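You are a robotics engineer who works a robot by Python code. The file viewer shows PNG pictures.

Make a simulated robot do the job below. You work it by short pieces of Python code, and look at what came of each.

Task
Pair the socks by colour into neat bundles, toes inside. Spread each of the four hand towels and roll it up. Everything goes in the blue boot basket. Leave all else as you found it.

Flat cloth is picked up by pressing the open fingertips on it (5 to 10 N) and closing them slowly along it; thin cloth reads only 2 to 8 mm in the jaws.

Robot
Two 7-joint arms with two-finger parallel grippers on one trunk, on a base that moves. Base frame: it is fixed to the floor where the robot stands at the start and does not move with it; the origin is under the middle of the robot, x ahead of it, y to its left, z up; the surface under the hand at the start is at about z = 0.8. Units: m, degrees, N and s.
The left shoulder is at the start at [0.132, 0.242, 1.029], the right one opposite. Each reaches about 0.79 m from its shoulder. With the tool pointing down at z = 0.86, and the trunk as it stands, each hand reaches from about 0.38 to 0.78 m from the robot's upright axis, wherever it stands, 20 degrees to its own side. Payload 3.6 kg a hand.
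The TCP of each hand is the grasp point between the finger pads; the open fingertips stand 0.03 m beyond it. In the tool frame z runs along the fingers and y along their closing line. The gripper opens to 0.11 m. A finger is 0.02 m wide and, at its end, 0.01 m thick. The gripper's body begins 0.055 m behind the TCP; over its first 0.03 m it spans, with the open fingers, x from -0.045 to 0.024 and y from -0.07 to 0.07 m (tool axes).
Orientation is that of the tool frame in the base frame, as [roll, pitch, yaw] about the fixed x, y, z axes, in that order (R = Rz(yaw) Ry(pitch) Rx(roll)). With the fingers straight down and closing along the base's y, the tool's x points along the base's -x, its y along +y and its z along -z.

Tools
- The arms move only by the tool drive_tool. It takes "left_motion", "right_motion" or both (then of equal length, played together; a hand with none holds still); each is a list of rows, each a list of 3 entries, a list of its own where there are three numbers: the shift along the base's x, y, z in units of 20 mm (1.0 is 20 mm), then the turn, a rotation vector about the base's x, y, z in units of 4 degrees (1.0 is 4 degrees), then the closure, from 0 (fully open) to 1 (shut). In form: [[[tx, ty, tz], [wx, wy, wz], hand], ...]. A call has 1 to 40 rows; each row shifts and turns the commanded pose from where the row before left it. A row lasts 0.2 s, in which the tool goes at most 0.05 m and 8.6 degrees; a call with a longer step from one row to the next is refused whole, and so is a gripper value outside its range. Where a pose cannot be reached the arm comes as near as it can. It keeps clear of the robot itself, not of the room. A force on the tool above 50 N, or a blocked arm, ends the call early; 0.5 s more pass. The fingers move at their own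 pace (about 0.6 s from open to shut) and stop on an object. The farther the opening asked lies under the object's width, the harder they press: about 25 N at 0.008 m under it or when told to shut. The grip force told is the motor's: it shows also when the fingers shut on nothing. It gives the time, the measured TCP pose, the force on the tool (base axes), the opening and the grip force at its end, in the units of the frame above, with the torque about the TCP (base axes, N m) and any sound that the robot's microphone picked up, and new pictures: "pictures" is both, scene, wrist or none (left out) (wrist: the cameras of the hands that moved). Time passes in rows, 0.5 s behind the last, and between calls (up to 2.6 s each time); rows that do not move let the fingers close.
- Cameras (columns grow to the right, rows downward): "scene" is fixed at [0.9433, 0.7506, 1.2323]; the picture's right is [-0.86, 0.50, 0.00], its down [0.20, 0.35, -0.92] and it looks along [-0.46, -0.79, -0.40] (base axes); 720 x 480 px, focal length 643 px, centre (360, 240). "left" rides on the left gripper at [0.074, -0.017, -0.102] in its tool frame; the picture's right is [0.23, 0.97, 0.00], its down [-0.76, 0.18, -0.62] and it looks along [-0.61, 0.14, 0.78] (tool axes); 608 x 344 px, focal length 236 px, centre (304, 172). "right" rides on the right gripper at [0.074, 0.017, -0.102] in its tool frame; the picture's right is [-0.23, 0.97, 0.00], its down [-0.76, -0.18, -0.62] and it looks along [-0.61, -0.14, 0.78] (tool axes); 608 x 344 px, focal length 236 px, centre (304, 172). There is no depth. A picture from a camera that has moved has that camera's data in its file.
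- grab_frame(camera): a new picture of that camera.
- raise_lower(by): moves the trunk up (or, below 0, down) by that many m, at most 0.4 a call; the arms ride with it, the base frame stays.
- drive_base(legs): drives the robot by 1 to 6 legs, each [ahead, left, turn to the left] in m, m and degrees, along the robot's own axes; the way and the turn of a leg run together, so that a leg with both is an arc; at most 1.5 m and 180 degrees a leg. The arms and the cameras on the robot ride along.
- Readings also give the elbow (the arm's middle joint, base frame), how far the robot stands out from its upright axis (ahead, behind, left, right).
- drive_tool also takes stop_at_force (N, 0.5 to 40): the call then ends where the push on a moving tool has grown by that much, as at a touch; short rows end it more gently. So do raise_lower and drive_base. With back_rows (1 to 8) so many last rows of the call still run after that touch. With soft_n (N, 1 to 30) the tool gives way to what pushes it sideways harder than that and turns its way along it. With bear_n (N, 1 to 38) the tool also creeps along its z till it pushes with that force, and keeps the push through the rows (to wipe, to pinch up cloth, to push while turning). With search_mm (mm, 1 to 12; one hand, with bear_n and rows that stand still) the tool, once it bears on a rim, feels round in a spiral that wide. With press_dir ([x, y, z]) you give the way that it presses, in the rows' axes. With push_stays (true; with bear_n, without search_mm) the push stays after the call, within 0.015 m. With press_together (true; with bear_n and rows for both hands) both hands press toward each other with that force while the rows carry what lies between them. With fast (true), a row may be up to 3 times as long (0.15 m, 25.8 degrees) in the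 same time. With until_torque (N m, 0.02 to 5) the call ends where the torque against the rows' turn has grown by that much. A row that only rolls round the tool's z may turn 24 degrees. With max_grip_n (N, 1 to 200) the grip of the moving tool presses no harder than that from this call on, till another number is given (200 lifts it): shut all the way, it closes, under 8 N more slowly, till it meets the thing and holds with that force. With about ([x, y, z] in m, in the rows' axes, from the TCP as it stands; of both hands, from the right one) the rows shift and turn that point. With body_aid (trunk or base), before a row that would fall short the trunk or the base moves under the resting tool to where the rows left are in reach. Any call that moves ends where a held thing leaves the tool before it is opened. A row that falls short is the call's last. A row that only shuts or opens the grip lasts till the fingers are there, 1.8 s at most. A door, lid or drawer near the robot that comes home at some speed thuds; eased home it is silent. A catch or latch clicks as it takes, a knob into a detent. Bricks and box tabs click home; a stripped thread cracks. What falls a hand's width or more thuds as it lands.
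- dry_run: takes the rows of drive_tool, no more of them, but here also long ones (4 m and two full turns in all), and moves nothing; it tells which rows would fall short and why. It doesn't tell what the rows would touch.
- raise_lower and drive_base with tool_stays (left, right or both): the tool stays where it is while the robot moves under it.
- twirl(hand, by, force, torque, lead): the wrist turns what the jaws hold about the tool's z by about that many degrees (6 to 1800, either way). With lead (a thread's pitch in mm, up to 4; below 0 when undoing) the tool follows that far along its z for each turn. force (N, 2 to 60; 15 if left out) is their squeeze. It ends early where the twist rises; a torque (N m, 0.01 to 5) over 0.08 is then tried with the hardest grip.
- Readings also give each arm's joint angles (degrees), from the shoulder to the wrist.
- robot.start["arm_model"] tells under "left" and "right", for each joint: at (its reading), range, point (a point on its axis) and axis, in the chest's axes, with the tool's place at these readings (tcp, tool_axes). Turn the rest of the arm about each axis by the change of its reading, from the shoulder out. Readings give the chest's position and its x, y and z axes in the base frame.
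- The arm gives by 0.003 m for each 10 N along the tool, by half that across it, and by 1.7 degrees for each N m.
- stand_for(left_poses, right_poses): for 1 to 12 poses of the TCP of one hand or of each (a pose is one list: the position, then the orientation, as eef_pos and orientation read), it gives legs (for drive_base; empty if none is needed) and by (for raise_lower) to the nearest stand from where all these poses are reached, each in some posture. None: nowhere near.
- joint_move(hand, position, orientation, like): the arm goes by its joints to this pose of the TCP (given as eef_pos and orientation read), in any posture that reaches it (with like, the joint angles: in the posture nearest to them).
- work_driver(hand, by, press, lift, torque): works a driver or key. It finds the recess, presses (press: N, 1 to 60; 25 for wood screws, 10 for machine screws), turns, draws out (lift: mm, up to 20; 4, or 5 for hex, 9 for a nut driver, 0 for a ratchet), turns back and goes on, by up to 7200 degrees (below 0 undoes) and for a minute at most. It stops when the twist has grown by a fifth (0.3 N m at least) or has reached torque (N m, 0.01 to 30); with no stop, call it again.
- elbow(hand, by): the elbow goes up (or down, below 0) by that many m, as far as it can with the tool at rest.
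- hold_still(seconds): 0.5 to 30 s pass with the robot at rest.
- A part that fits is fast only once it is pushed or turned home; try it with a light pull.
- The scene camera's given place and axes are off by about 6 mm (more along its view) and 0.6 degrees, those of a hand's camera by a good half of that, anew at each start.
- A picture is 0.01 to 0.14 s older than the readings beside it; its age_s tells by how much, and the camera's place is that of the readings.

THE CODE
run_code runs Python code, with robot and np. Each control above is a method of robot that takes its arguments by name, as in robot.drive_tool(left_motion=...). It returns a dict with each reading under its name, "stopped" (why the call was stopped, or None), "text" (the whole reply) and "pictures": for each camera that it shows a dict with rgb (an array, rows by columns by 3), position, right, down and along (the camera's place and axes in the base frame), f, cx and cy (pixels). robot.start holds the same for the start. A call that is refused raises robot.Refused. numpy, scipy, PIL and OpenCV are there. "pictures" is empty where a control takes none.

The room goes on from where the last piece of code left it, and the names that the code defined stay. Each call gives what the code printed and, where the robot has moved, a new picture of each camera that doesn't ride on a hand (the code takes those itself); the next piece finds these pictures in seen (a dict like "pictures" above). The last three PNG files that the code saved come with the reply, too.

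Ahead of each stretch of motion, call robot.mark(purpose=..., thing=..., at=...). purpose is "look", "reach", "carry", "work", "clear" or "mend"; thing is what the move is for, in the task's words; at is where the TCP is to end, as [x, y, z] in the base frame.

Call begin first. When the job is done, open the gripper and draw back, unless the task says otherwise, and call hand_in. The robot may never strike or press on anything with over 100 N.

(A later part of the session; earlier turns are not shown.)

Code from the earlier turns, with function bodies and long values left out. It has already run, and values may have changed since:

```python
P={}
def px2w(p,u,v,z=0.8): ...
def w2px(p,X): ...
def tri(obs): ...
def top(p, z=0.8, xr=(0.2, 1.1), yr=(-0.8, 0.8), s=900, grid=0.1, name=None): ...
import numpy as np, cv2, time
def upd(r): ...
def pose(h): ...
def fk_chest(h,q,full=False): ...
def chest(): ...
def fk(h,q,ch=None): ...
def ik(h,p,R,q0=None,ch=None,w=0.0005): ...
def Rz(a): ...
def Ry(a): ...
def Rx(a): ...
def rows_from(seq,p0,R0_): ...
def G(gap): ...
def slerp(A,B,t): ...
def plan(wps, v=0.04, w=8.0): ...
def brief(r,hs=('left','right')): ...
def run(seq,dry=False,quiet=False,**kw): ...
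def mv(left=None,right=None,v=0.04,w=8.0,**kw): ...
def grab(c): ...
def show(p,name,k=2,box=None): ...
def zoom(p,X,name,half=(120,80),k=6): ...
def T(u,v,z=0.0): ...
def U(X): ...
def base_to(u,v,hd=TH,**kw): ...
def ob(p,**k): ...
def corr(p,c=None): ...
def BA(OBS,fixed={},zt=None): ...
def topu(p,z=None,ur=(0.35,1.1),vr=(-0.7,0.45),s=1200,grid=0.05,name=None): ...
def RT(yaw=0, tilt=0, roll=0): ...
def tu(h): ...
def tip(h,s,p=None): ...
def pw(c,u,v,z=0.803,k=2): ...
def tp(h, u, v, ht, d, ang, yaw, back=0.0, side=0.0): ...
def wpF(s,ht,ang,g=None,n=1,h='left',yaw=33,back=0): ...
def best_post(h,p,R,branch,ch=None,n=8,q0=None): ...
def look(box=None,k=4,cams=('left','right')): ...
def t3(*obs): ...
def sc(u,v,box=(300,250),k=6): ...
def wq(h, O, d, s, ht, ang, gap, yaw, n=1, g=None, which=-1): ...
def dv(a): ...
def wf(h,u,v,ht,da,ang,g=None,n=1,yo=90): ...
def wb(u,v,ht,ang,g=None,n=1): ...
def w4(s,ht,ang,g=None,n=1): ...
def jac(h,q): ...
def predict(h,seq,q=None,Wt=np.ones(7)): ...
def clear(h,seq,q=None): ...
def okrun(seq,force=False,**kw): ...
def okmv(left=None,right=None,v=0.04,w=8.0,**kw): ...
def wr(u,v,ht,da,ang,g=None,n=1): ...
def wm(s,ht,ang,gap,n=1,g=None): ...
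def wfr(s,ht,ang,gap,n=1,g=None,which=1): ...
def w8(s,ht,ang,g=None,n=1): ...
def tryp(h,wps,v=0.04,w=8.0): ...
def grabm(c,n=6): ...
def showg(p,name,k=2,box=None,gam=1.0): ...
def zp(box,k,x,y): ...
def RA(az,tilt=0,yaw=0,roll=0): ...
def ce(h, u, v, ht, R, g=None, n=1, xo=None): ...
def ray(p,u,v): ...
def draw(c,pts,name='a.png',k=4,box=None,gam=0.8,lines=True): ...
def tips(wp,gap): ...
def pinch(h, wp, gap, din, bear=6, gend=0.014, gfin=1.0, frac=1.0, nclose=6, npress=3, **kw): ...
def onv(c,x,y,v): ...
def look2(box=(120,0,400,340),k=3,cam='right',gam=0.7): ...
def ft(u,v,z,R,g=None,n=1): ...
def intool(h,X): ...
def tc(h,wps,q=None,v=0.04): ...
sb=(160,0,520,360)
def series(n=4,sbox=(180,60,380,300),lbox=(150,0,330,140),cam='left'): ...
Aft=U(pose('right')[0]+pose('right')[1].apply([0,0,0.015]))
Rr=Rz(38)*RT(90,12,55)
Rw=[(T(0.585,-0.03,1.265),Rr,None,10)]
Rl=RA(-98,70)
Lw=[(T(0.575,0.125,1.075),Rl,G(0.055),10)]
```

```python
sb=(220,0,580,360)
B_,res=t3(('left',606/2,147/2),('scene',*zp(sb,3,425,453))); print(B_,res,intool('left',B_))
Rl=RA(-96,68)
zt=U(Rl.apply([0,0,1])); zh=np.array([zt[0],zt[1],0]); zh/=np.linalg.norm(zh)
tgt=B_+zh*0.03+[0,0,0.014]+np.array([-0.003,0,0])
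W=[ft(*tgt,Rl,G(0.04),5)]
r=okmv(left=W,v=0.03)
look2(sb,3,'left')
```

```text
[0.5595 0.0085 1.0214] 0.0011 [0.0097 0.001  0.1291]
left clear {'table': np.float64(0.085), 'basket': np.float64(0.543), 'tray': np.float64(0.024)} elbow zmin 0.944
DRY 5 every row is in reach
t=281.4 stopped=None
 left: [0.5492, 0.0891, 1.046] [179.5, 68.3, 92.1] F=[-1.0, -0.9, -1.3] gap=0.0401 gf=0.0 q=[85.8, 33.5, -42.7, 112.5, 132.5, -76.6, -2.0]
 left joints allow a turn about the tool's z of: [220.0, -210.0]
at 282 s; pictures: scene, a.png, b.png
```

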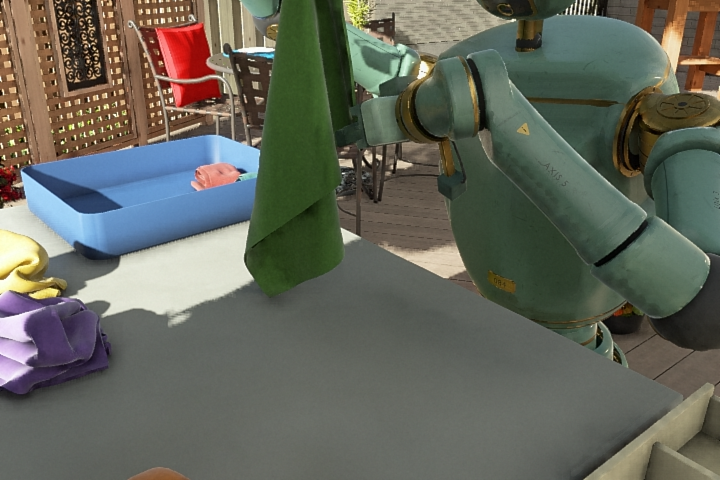

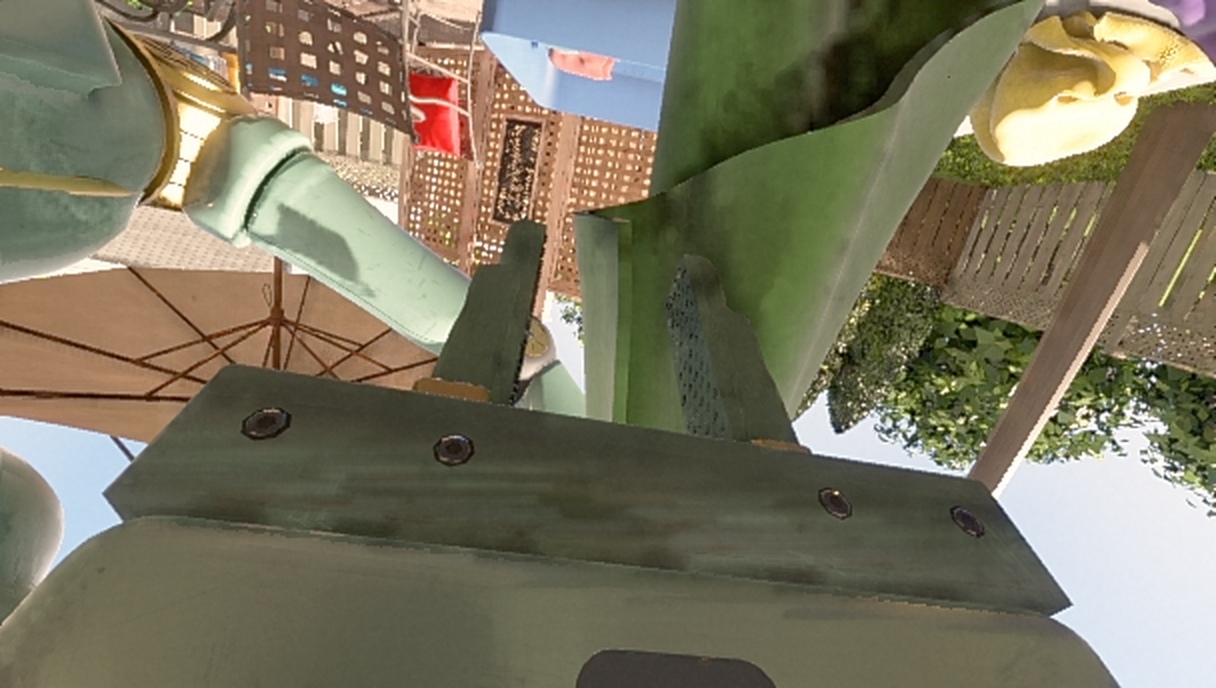

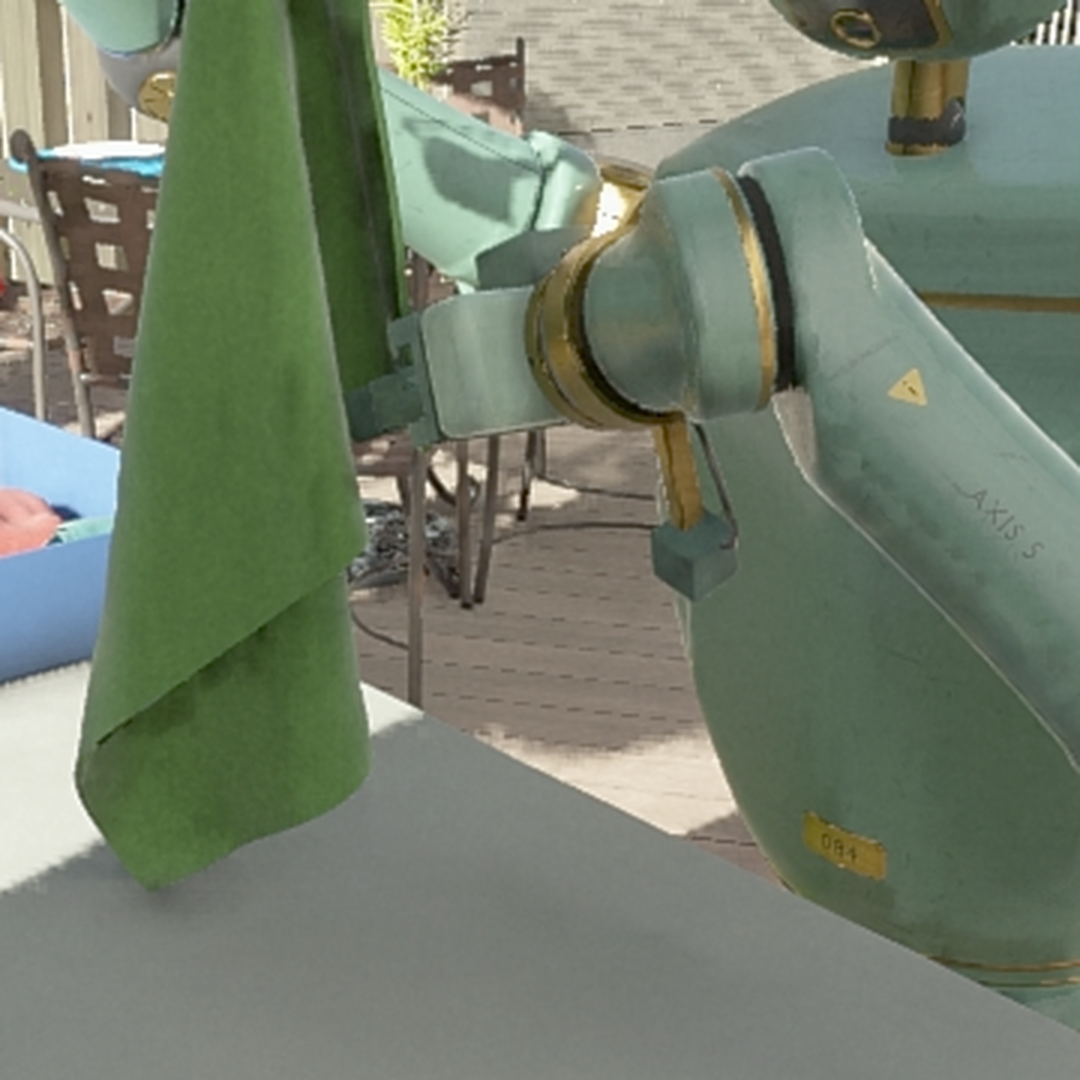

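```python
def gp(u,v,z,R,g=None,n=1): return (T(u,v,z)-0.015*R.apply([0,0,1]),R,g,n)
def gpos(h): p,R=pose(h)[:2]; return U(p+R.apply([0,0,0.015]))
p,R=pose('left')[:2]
r=mv(left=[(p,R,G(0.018),2),(p,R,1.0,2)])
print(gpos('left'),gpos('right'),np.linalg.norm(gpos('left')-gpos('right')))
if r['left_finger_gap']>0.0015:
    Lw=[gp(0.63,0.07,1.12,RT(-90,18,-52),None,4),gp(0.72,0.108,1.20,RT(-90,40,-35),None,4)]
    Rw=[gp(0.64,-0.075,1.255,Rz(15)*RT(90,25,48),None,4),gp(0.72,-0.108,1.20,RT(90,38,42),None,4)]
    robot.mark(purpose='work',thing='green hand towel',at=list(map(float,Lw[-1][0])))
    r=okmv(left=Lw,right=Rw,v=0.03,w=7)
look2((100,0,580,400),2,'left'); showg(P['right'],'c.png',2,None,0.7)
```

```text
t=284.2 stopped=None
 left: [0.5488, 0.0897, 1.0466] [180.0, 68.3, 92.6] F=[-1.0, -1.1, -1.3] gap=0.0032 gf=17.1 q=[85.8, 33.7, -42.7, 112.5, 132.7, -76.6, -1.8]
 left joints allow a turn about the tool's z of: [220.0, -210.0]
[ 0.55458601 -0.00723419  1.0410538 ] [ 0.58054162 -0.01894197  1.25702949] 0.21784458733433906
left clear {'table': np.float64(0.106), 'basket': np.float64(0.564), 'tray': np.float64(0.045)} elbow zmin 0.965
right clear {'table': np.float64(0.226), 'basket': np.float64(0.156), 'tray': np.float64(0.634)} elbow zmin 1.134
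DRY 10 every row is in reach
t=286.9 stopped=None
 left: [0.6857, 0.2132, 1.2076] [140.2, 35.2, 97.9] F=[2.3, -16.2, -3.1] gap=0.0034 gf=16.8 q=[125.3, 30.1, -55.7, 83.1, 114.5, -103.9, 10.3]
 right: [0.7183, -0.0022, 1.2086] [-141.8, 42.8, -80.6] F=[-2.3, 14.2, 1.6] gap=0.0034 gf=24.8 q=[126.6, 30.3, -60.1, 82.9, -119.8, 92.1, 134.6]
 left joints allow a turn about the tool's z of: [190.0, -170.0] | right joints allow a turn about the tool's z of: [60.0, -310.0]
at 287 s; pictures: scene, a.png, b.png, c.png
```

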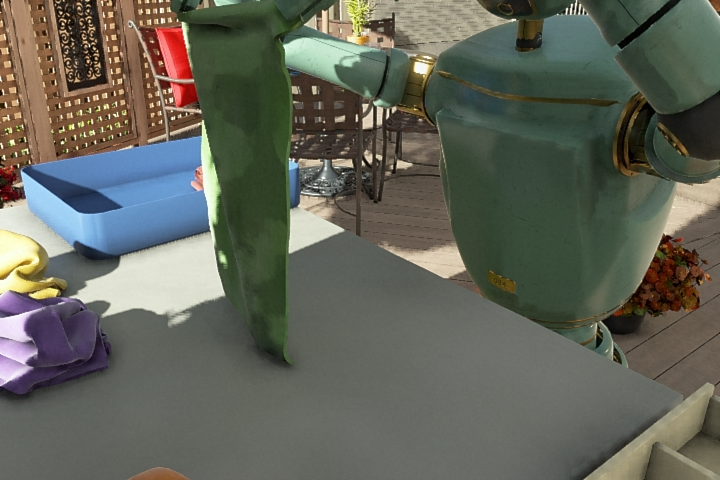

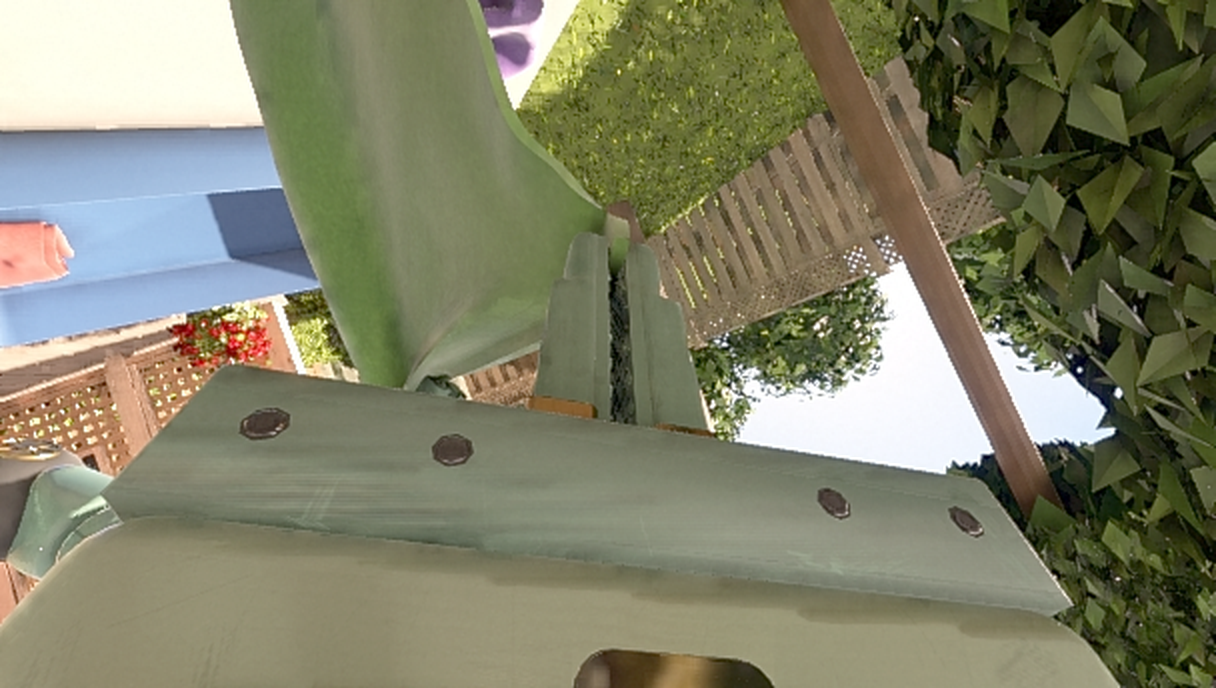

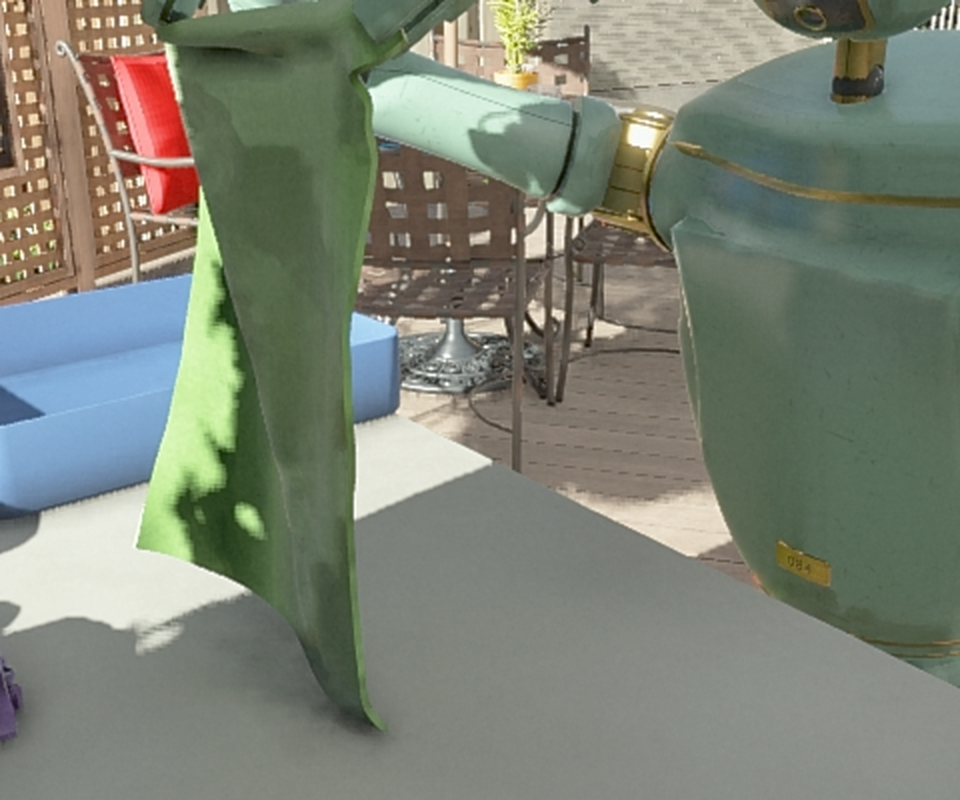

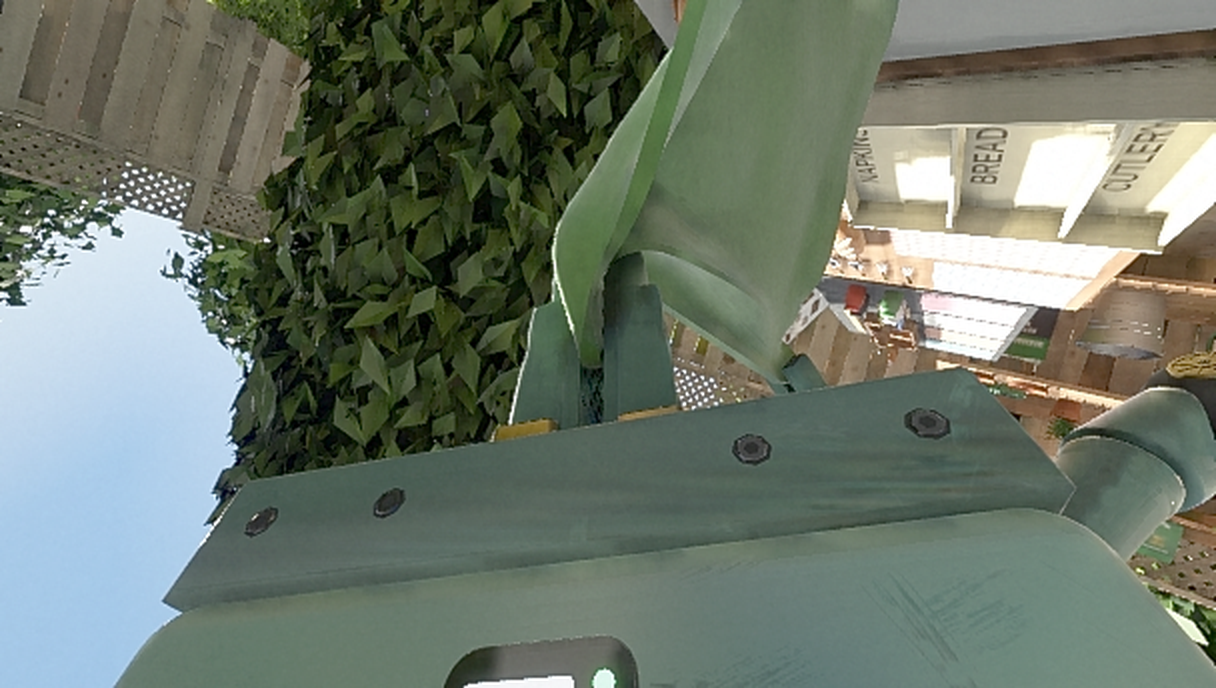

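```python
def both(u,vc,z,hs,tl,rl,tr,rr,g=None,n=1):
    return gp(u,vc+hs,z,RT(-90,tl,-rl),g,n),gp(u,vc-hs,z,RT(90,tr,rr),g,n)
def run2(ws,**kw): return okmv(left=[w[0] for w in ws],right=[w[1] for w in ws],**kw)
vc=0.05; hs=0.1015
ws=[both(0.78,0.03,1.225,hs,48,30,46,40,n=3),both(0.845,vc,1.215,hs,56,26,54,38,n=5),both(0.835,vc,1.195,hs,55,26,53,38,n=2),both(0.785,vc,1.155,hs,50,24,48,36,n=3),both(0.62,vc,0.995,hs,30,18,28,30),both(0.50,vc,0.875,hs,14,12,12,24)]
robot.mark(purpose='work',thing='green hand towel (spread)',at=list(map(float,T(0.46,0.15,0.835))))
r=run2(ws,v=0.03,w=7)
look2((100,100,720,480),2,'left'); showg(P['right'],'c.png',2,None,0.7)
```

```text
left clear {'table': np.float64(0.169), 'basket': np.float64(0.536), 'tray': np.float64(0.099)} elbow zmin 1.018
right clear {'table': np.float64(0.145), 'basket': np.float64(0.07), 'tray': np.float64(0.495)} elbow zmin 1.005
DRY 27 every row is in reach
t=293.3 stopped=None
 left: [0.4682, 0.2284, 0.8912] [164.8, 12.2, 98.5] F=[2.6, -17.7, -1.9] gap=0.0027 gf=15.5 q=[103.6, 57.0, -73.8, 142.8, 116.5, -104.4, 30.1]
 right: [0.501, 0.0165, 0.8887] [-167.0, 24.3, -81.5] F=[-2.2, 17.3, 1.0] gap=0.0034 gf=25.1 q=[102.1, 36.9, -76.7, 135.9, -131.6, 93.8, 163.3]
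 left joints allow a turn about the tool's z of: [230.0, -150.0] | right joints allow a turn about the tool's z of: [40.0, -360.0]
at 293 s; pictures: scene, a.png, b.png, c.png
```

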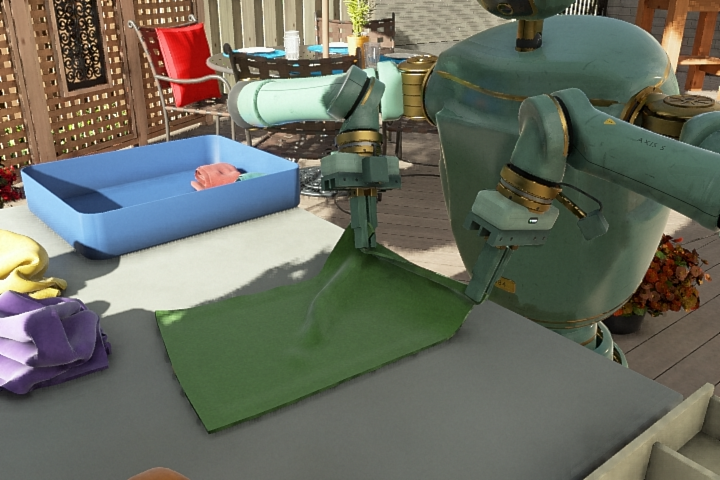

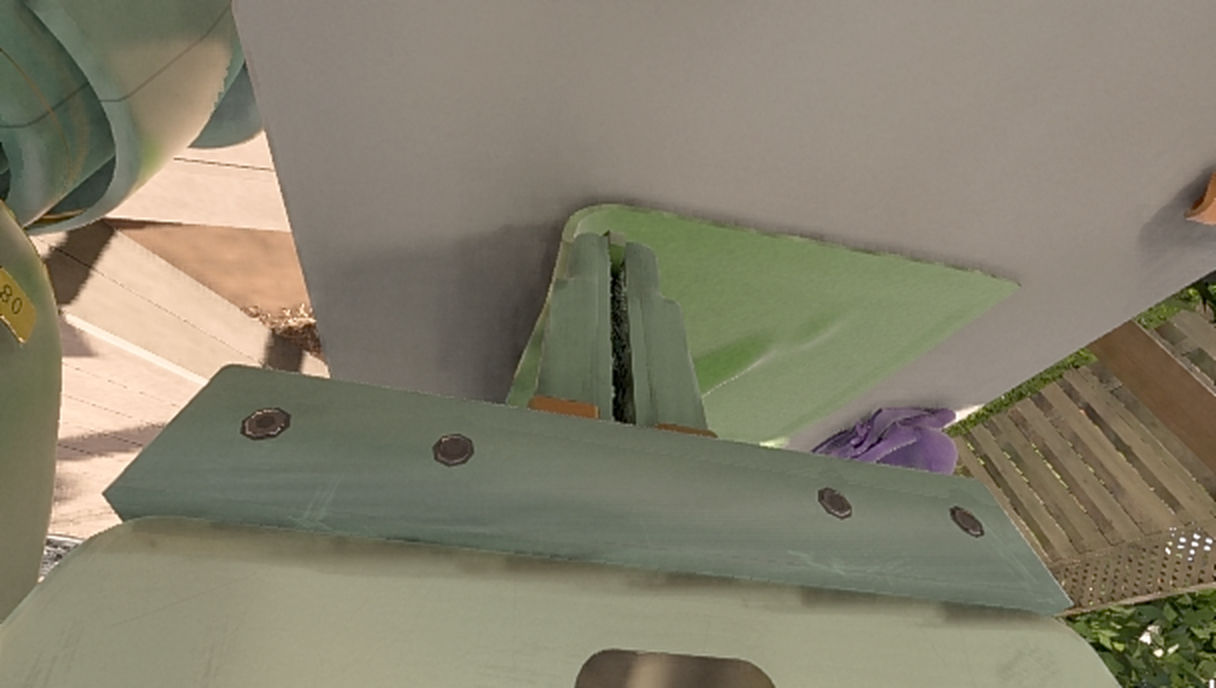

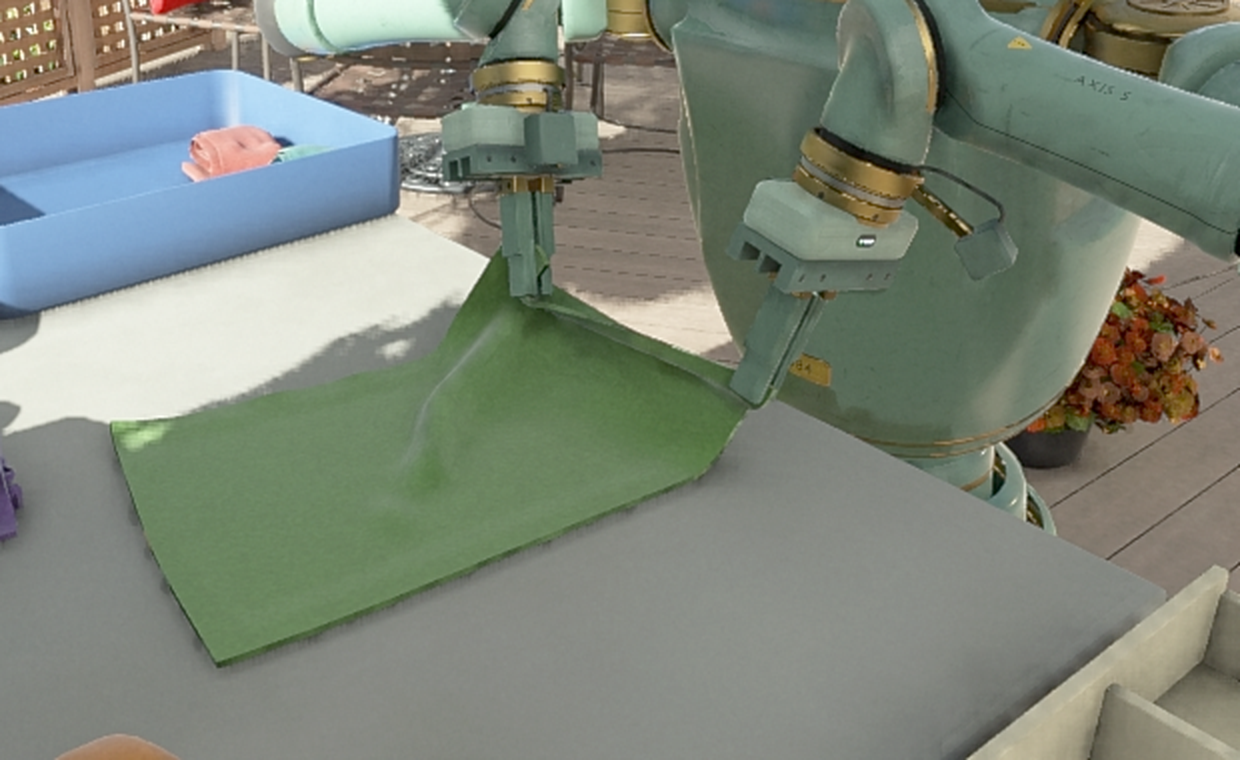

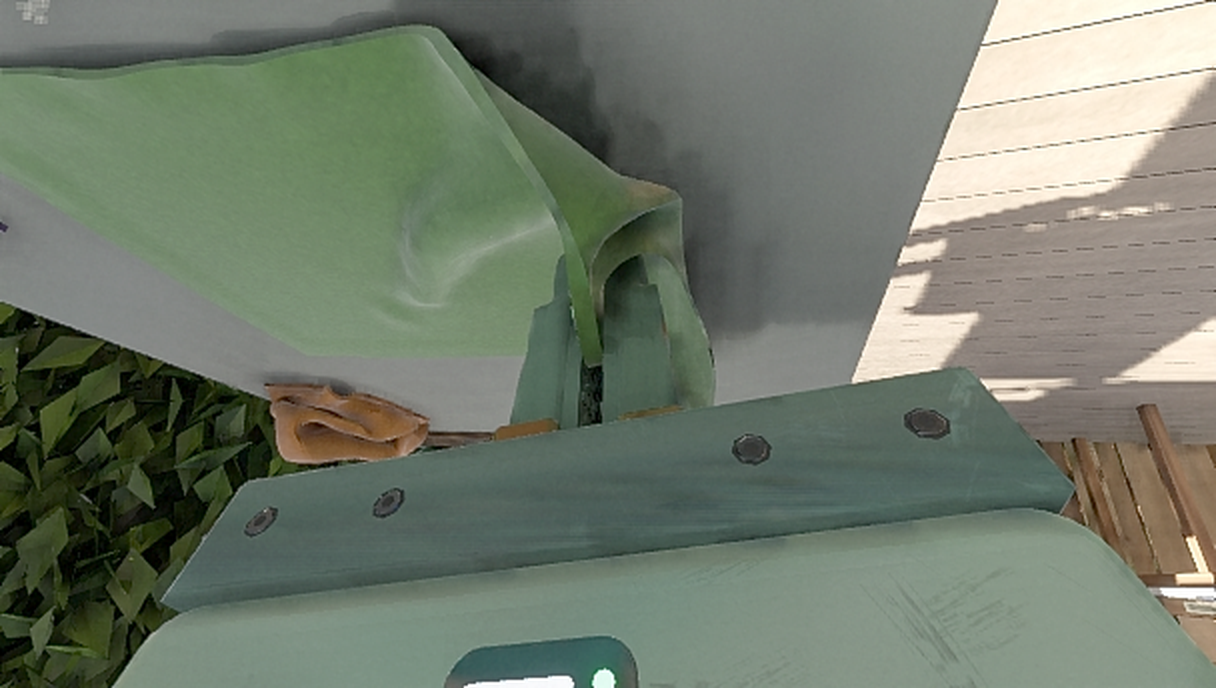

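```python
sb=(100,100,720,480)
for p in [(110,423),(218,660),(700,473)]: print(pw('scene',*zp(sb,2,*p),0.805,1).round(3))
print(pw('left',1020,287,0.805).round(3),pw('right',305,355,0.805).round(3))
ws=[both(0.472,vc,0.846,0.098,5,12,5,22,n=2),both(0.452,vc,0.827,0.098,0,12,0,22,n=2)]
r=run2(ws,v=0.03,w=7)
look2(sb,2,'left'); showg(P['right'],'c.png',2,None,0.7)
```

```text
[ 0.786 -0.148  0.805]
[0.839 0.112 0.805]
[0.524 0.141 0.805]
[0.846 0.1   0.805] [0.837 0.116 0.805]
left clear {'table': np.float64(0.146), 'basket': np.float64(0.521), 'tray': np.float64(0.077)} elbow zmin 0.996
right clear {'table': np.float64(0.113), 'basket': np.float64(0.038), 'tray': np.float64(0.473)} elbow zmin 0.973
DRY 4 every row is in reach
t=294.7 stopped=None
 left: [0.4249, 0.2192, 0.8411] [-179.8, 11.5, 98.7] F=[1.5, -10.1, -0.6] gap=0.0027 gf=15.7 q=[97.5, 56.7, -78.3, 142.2, 121.2, -102.3, 27.1]
 right: [0.4567, 0.0124, 0.8415] [179.8, 21.6, -81.2] F=[-0.4, 9.7, 4.4] gap=0.0034 gf=25.0 q=[95.6, 35.3, -79.4, 135.5, -126.1, 93.5, 160.2]
 left joints allow a turn about the tool's z of: [240.0, -150.0] | right joints allow a turn about the tool's z of: [40.0, -350.0]
at 295 s; pictures: scene, a.png, b.png, c.png
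```

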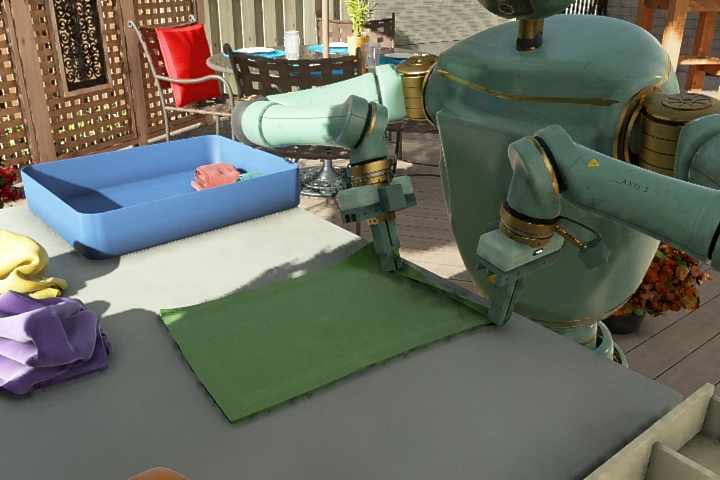

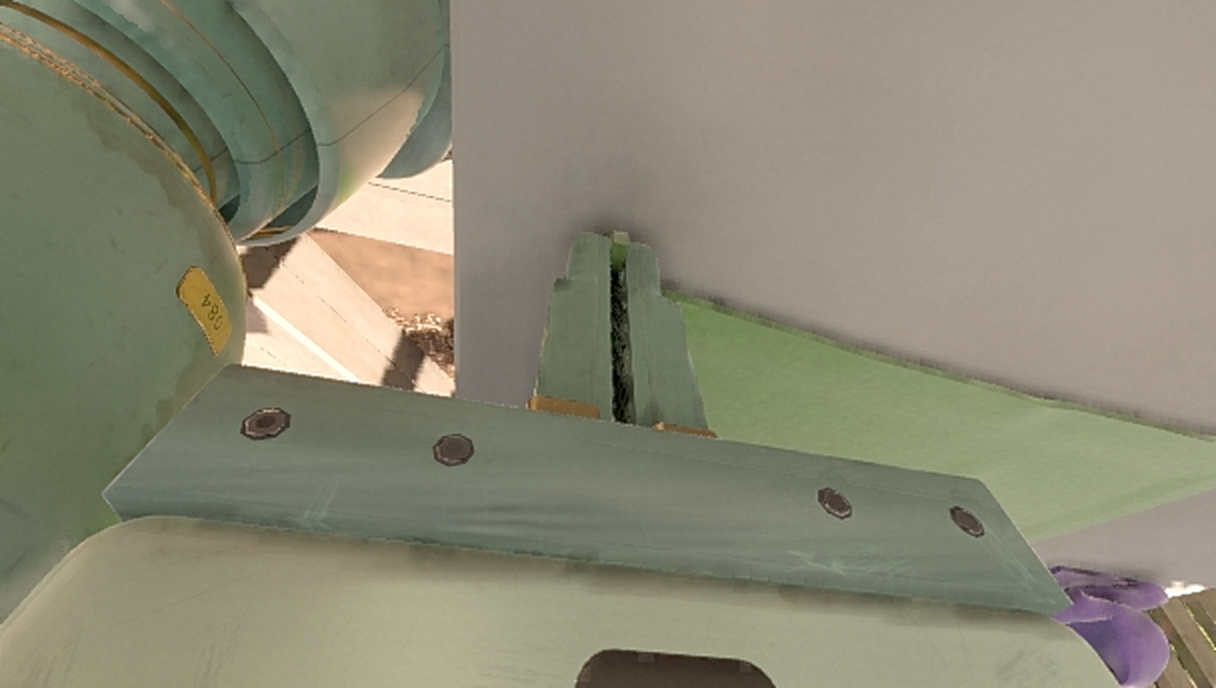

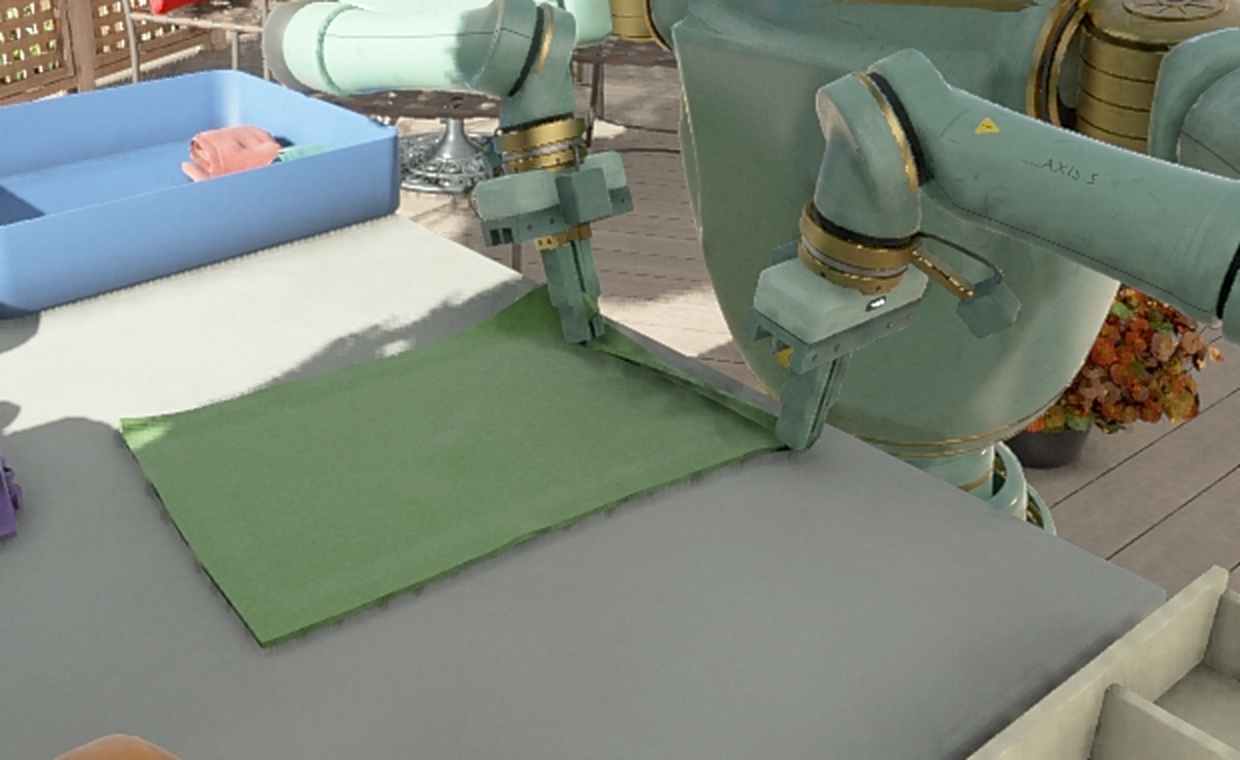

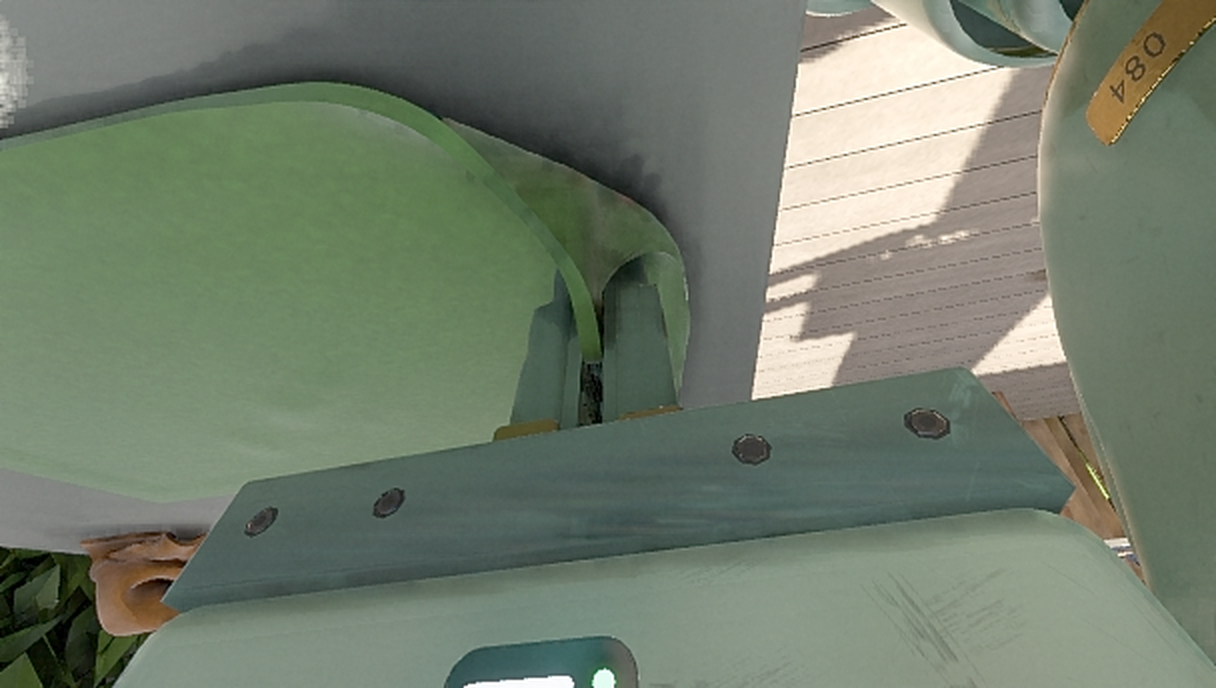

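```python
ws=[both(0.442,vc,0.833,0.098,0,12,0,22,G(0.026),2),both(0.44,vc,0.875,0.105,0,8,0,14,G(0.04),3)]
robot.mark(purpose='clear',thing='green hand towel (spread)',at=list(map(float,ws[-1][0][0])))
r=run2(ws,v=0.03,w=7)
look2(sb,2,'left'); showg(P['right'],'c.png',2,None,0.7)
```

```text
left clear {'table': np.float64(0.149), 'basket': np.float64(0.522), 'tray': np.float64(0.079)} elbow zmin 0.998
right clear {'table': np.float64(0.113), 'basket': np.float64(0.038), 'tray': np.float64(0.474)} elbow zmin 0.973
DRY 5 left hand would fall short: row 2 (row 2: joint 4 at its end (1 is at the shoulder); short by 0.003 m and 0.0 degrees; another posture of the arm reaches the last pose; with body_aid the robot looks for a place from which the rows are in reach)
NOT RUN
at 295 s; pictures: scene, a.png, b.png, c.png
```

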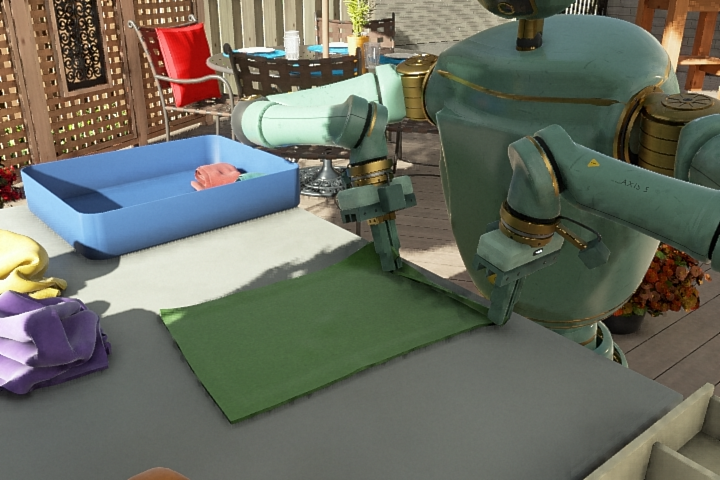

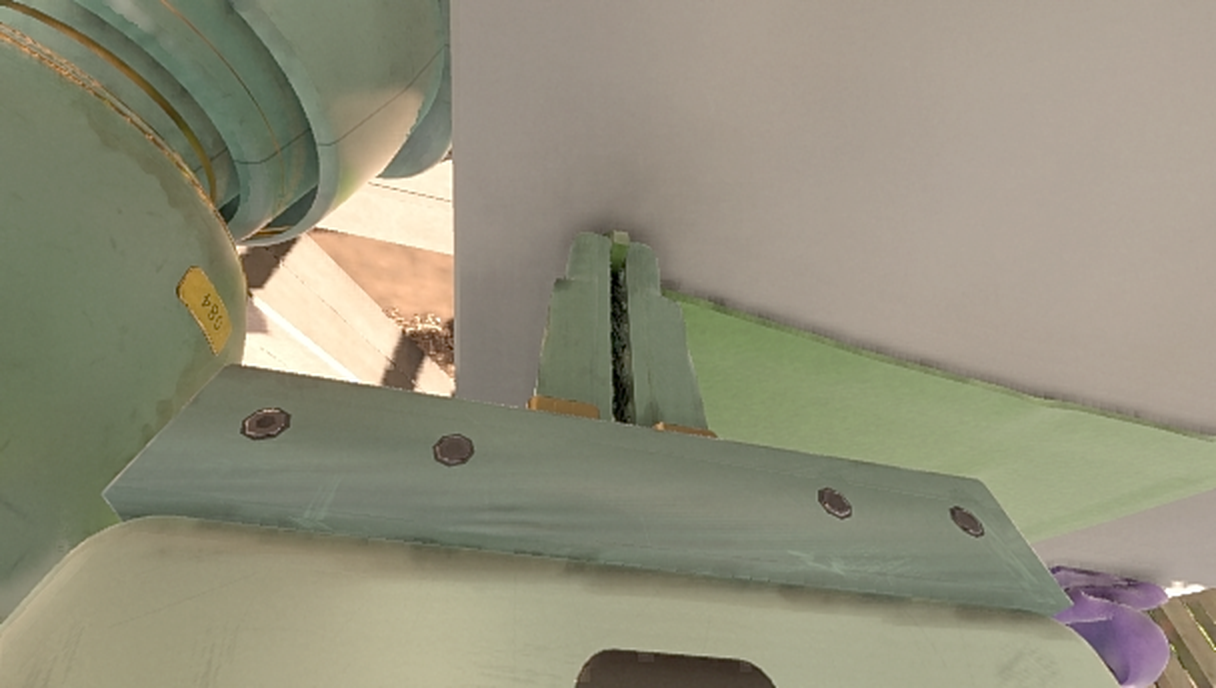

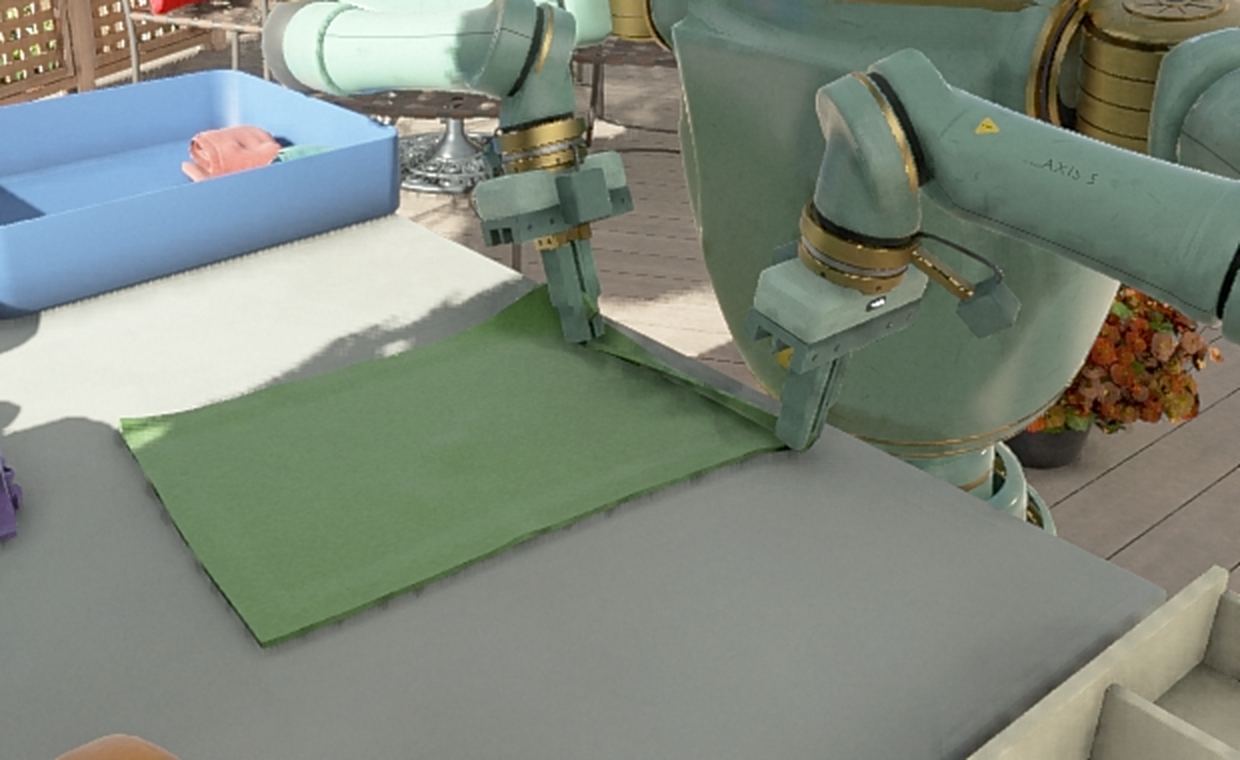

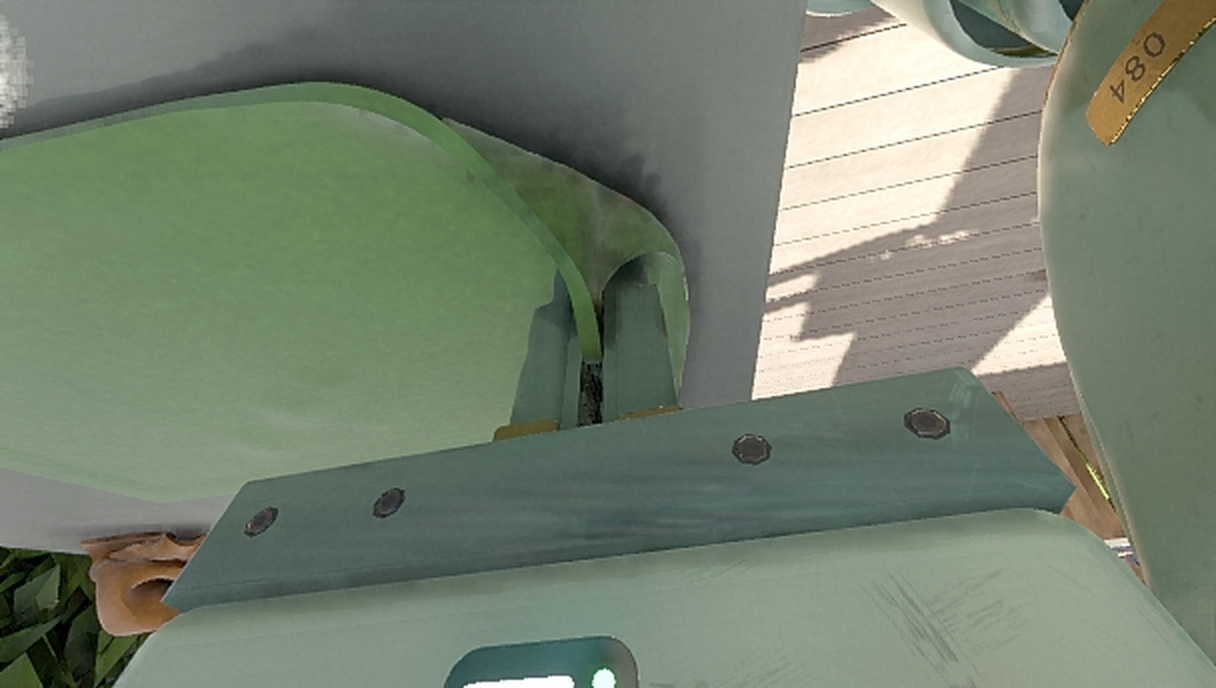

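```python
ws=[both(0.443,vc,0.833,0.098,-3,9,0,22,G(0.026),2),both(0.445,vc,0.885,0.10,-3,2,0,10,G(0.04),3)]
robot.mark(purpose='clear',thing='green hand towel (spread)',at=list(map(float,ws[-1][0][0])))
r=run2(ws,v=0.03,w=7)
look2(sb,2,'left'); showg(P['right'],'c.png',2,None,0.7)
```

```text
left clear {'table': np.float64(0.15), 'basket': np.float64(0.509), 'tray': np.float64(0.082)} elbow zmin 1.001
right clear {'table': np.float64(0.113), 'basket': np.float64(0.038), 'tray': np.float64(0.462)} elbow zmin 0.973
DRY 5 every row is in reach
t=296.9 stopped=None
 left: [0.4171, 0.2175, 0.8997] [-176.7, 1.7, 98.6] F=[-0.1, -0.1, -0.4] gap=0.0401 gf=0.1 q=[115.6, 48.9, -82.9, 138.6, 143.2, -113.7, 38.4]
 right: [0.4471, 0.0121, 0.8976] [179.4, 9.3, -81.4] F=[-0.4, -0.2, -0.4] gap=0.0403 gf=0.1 q=[109.1, 26.3, -78.1, 131.5, -118.4, 108.9, 160.4]
 left joints allow a turn about the tool's z of: [240.0, -170.0] | right joints allow a turn about the tool's z of: [40.0, -340.0]
at 297 s; pictures: scene, a.png, b.png, c.png
```

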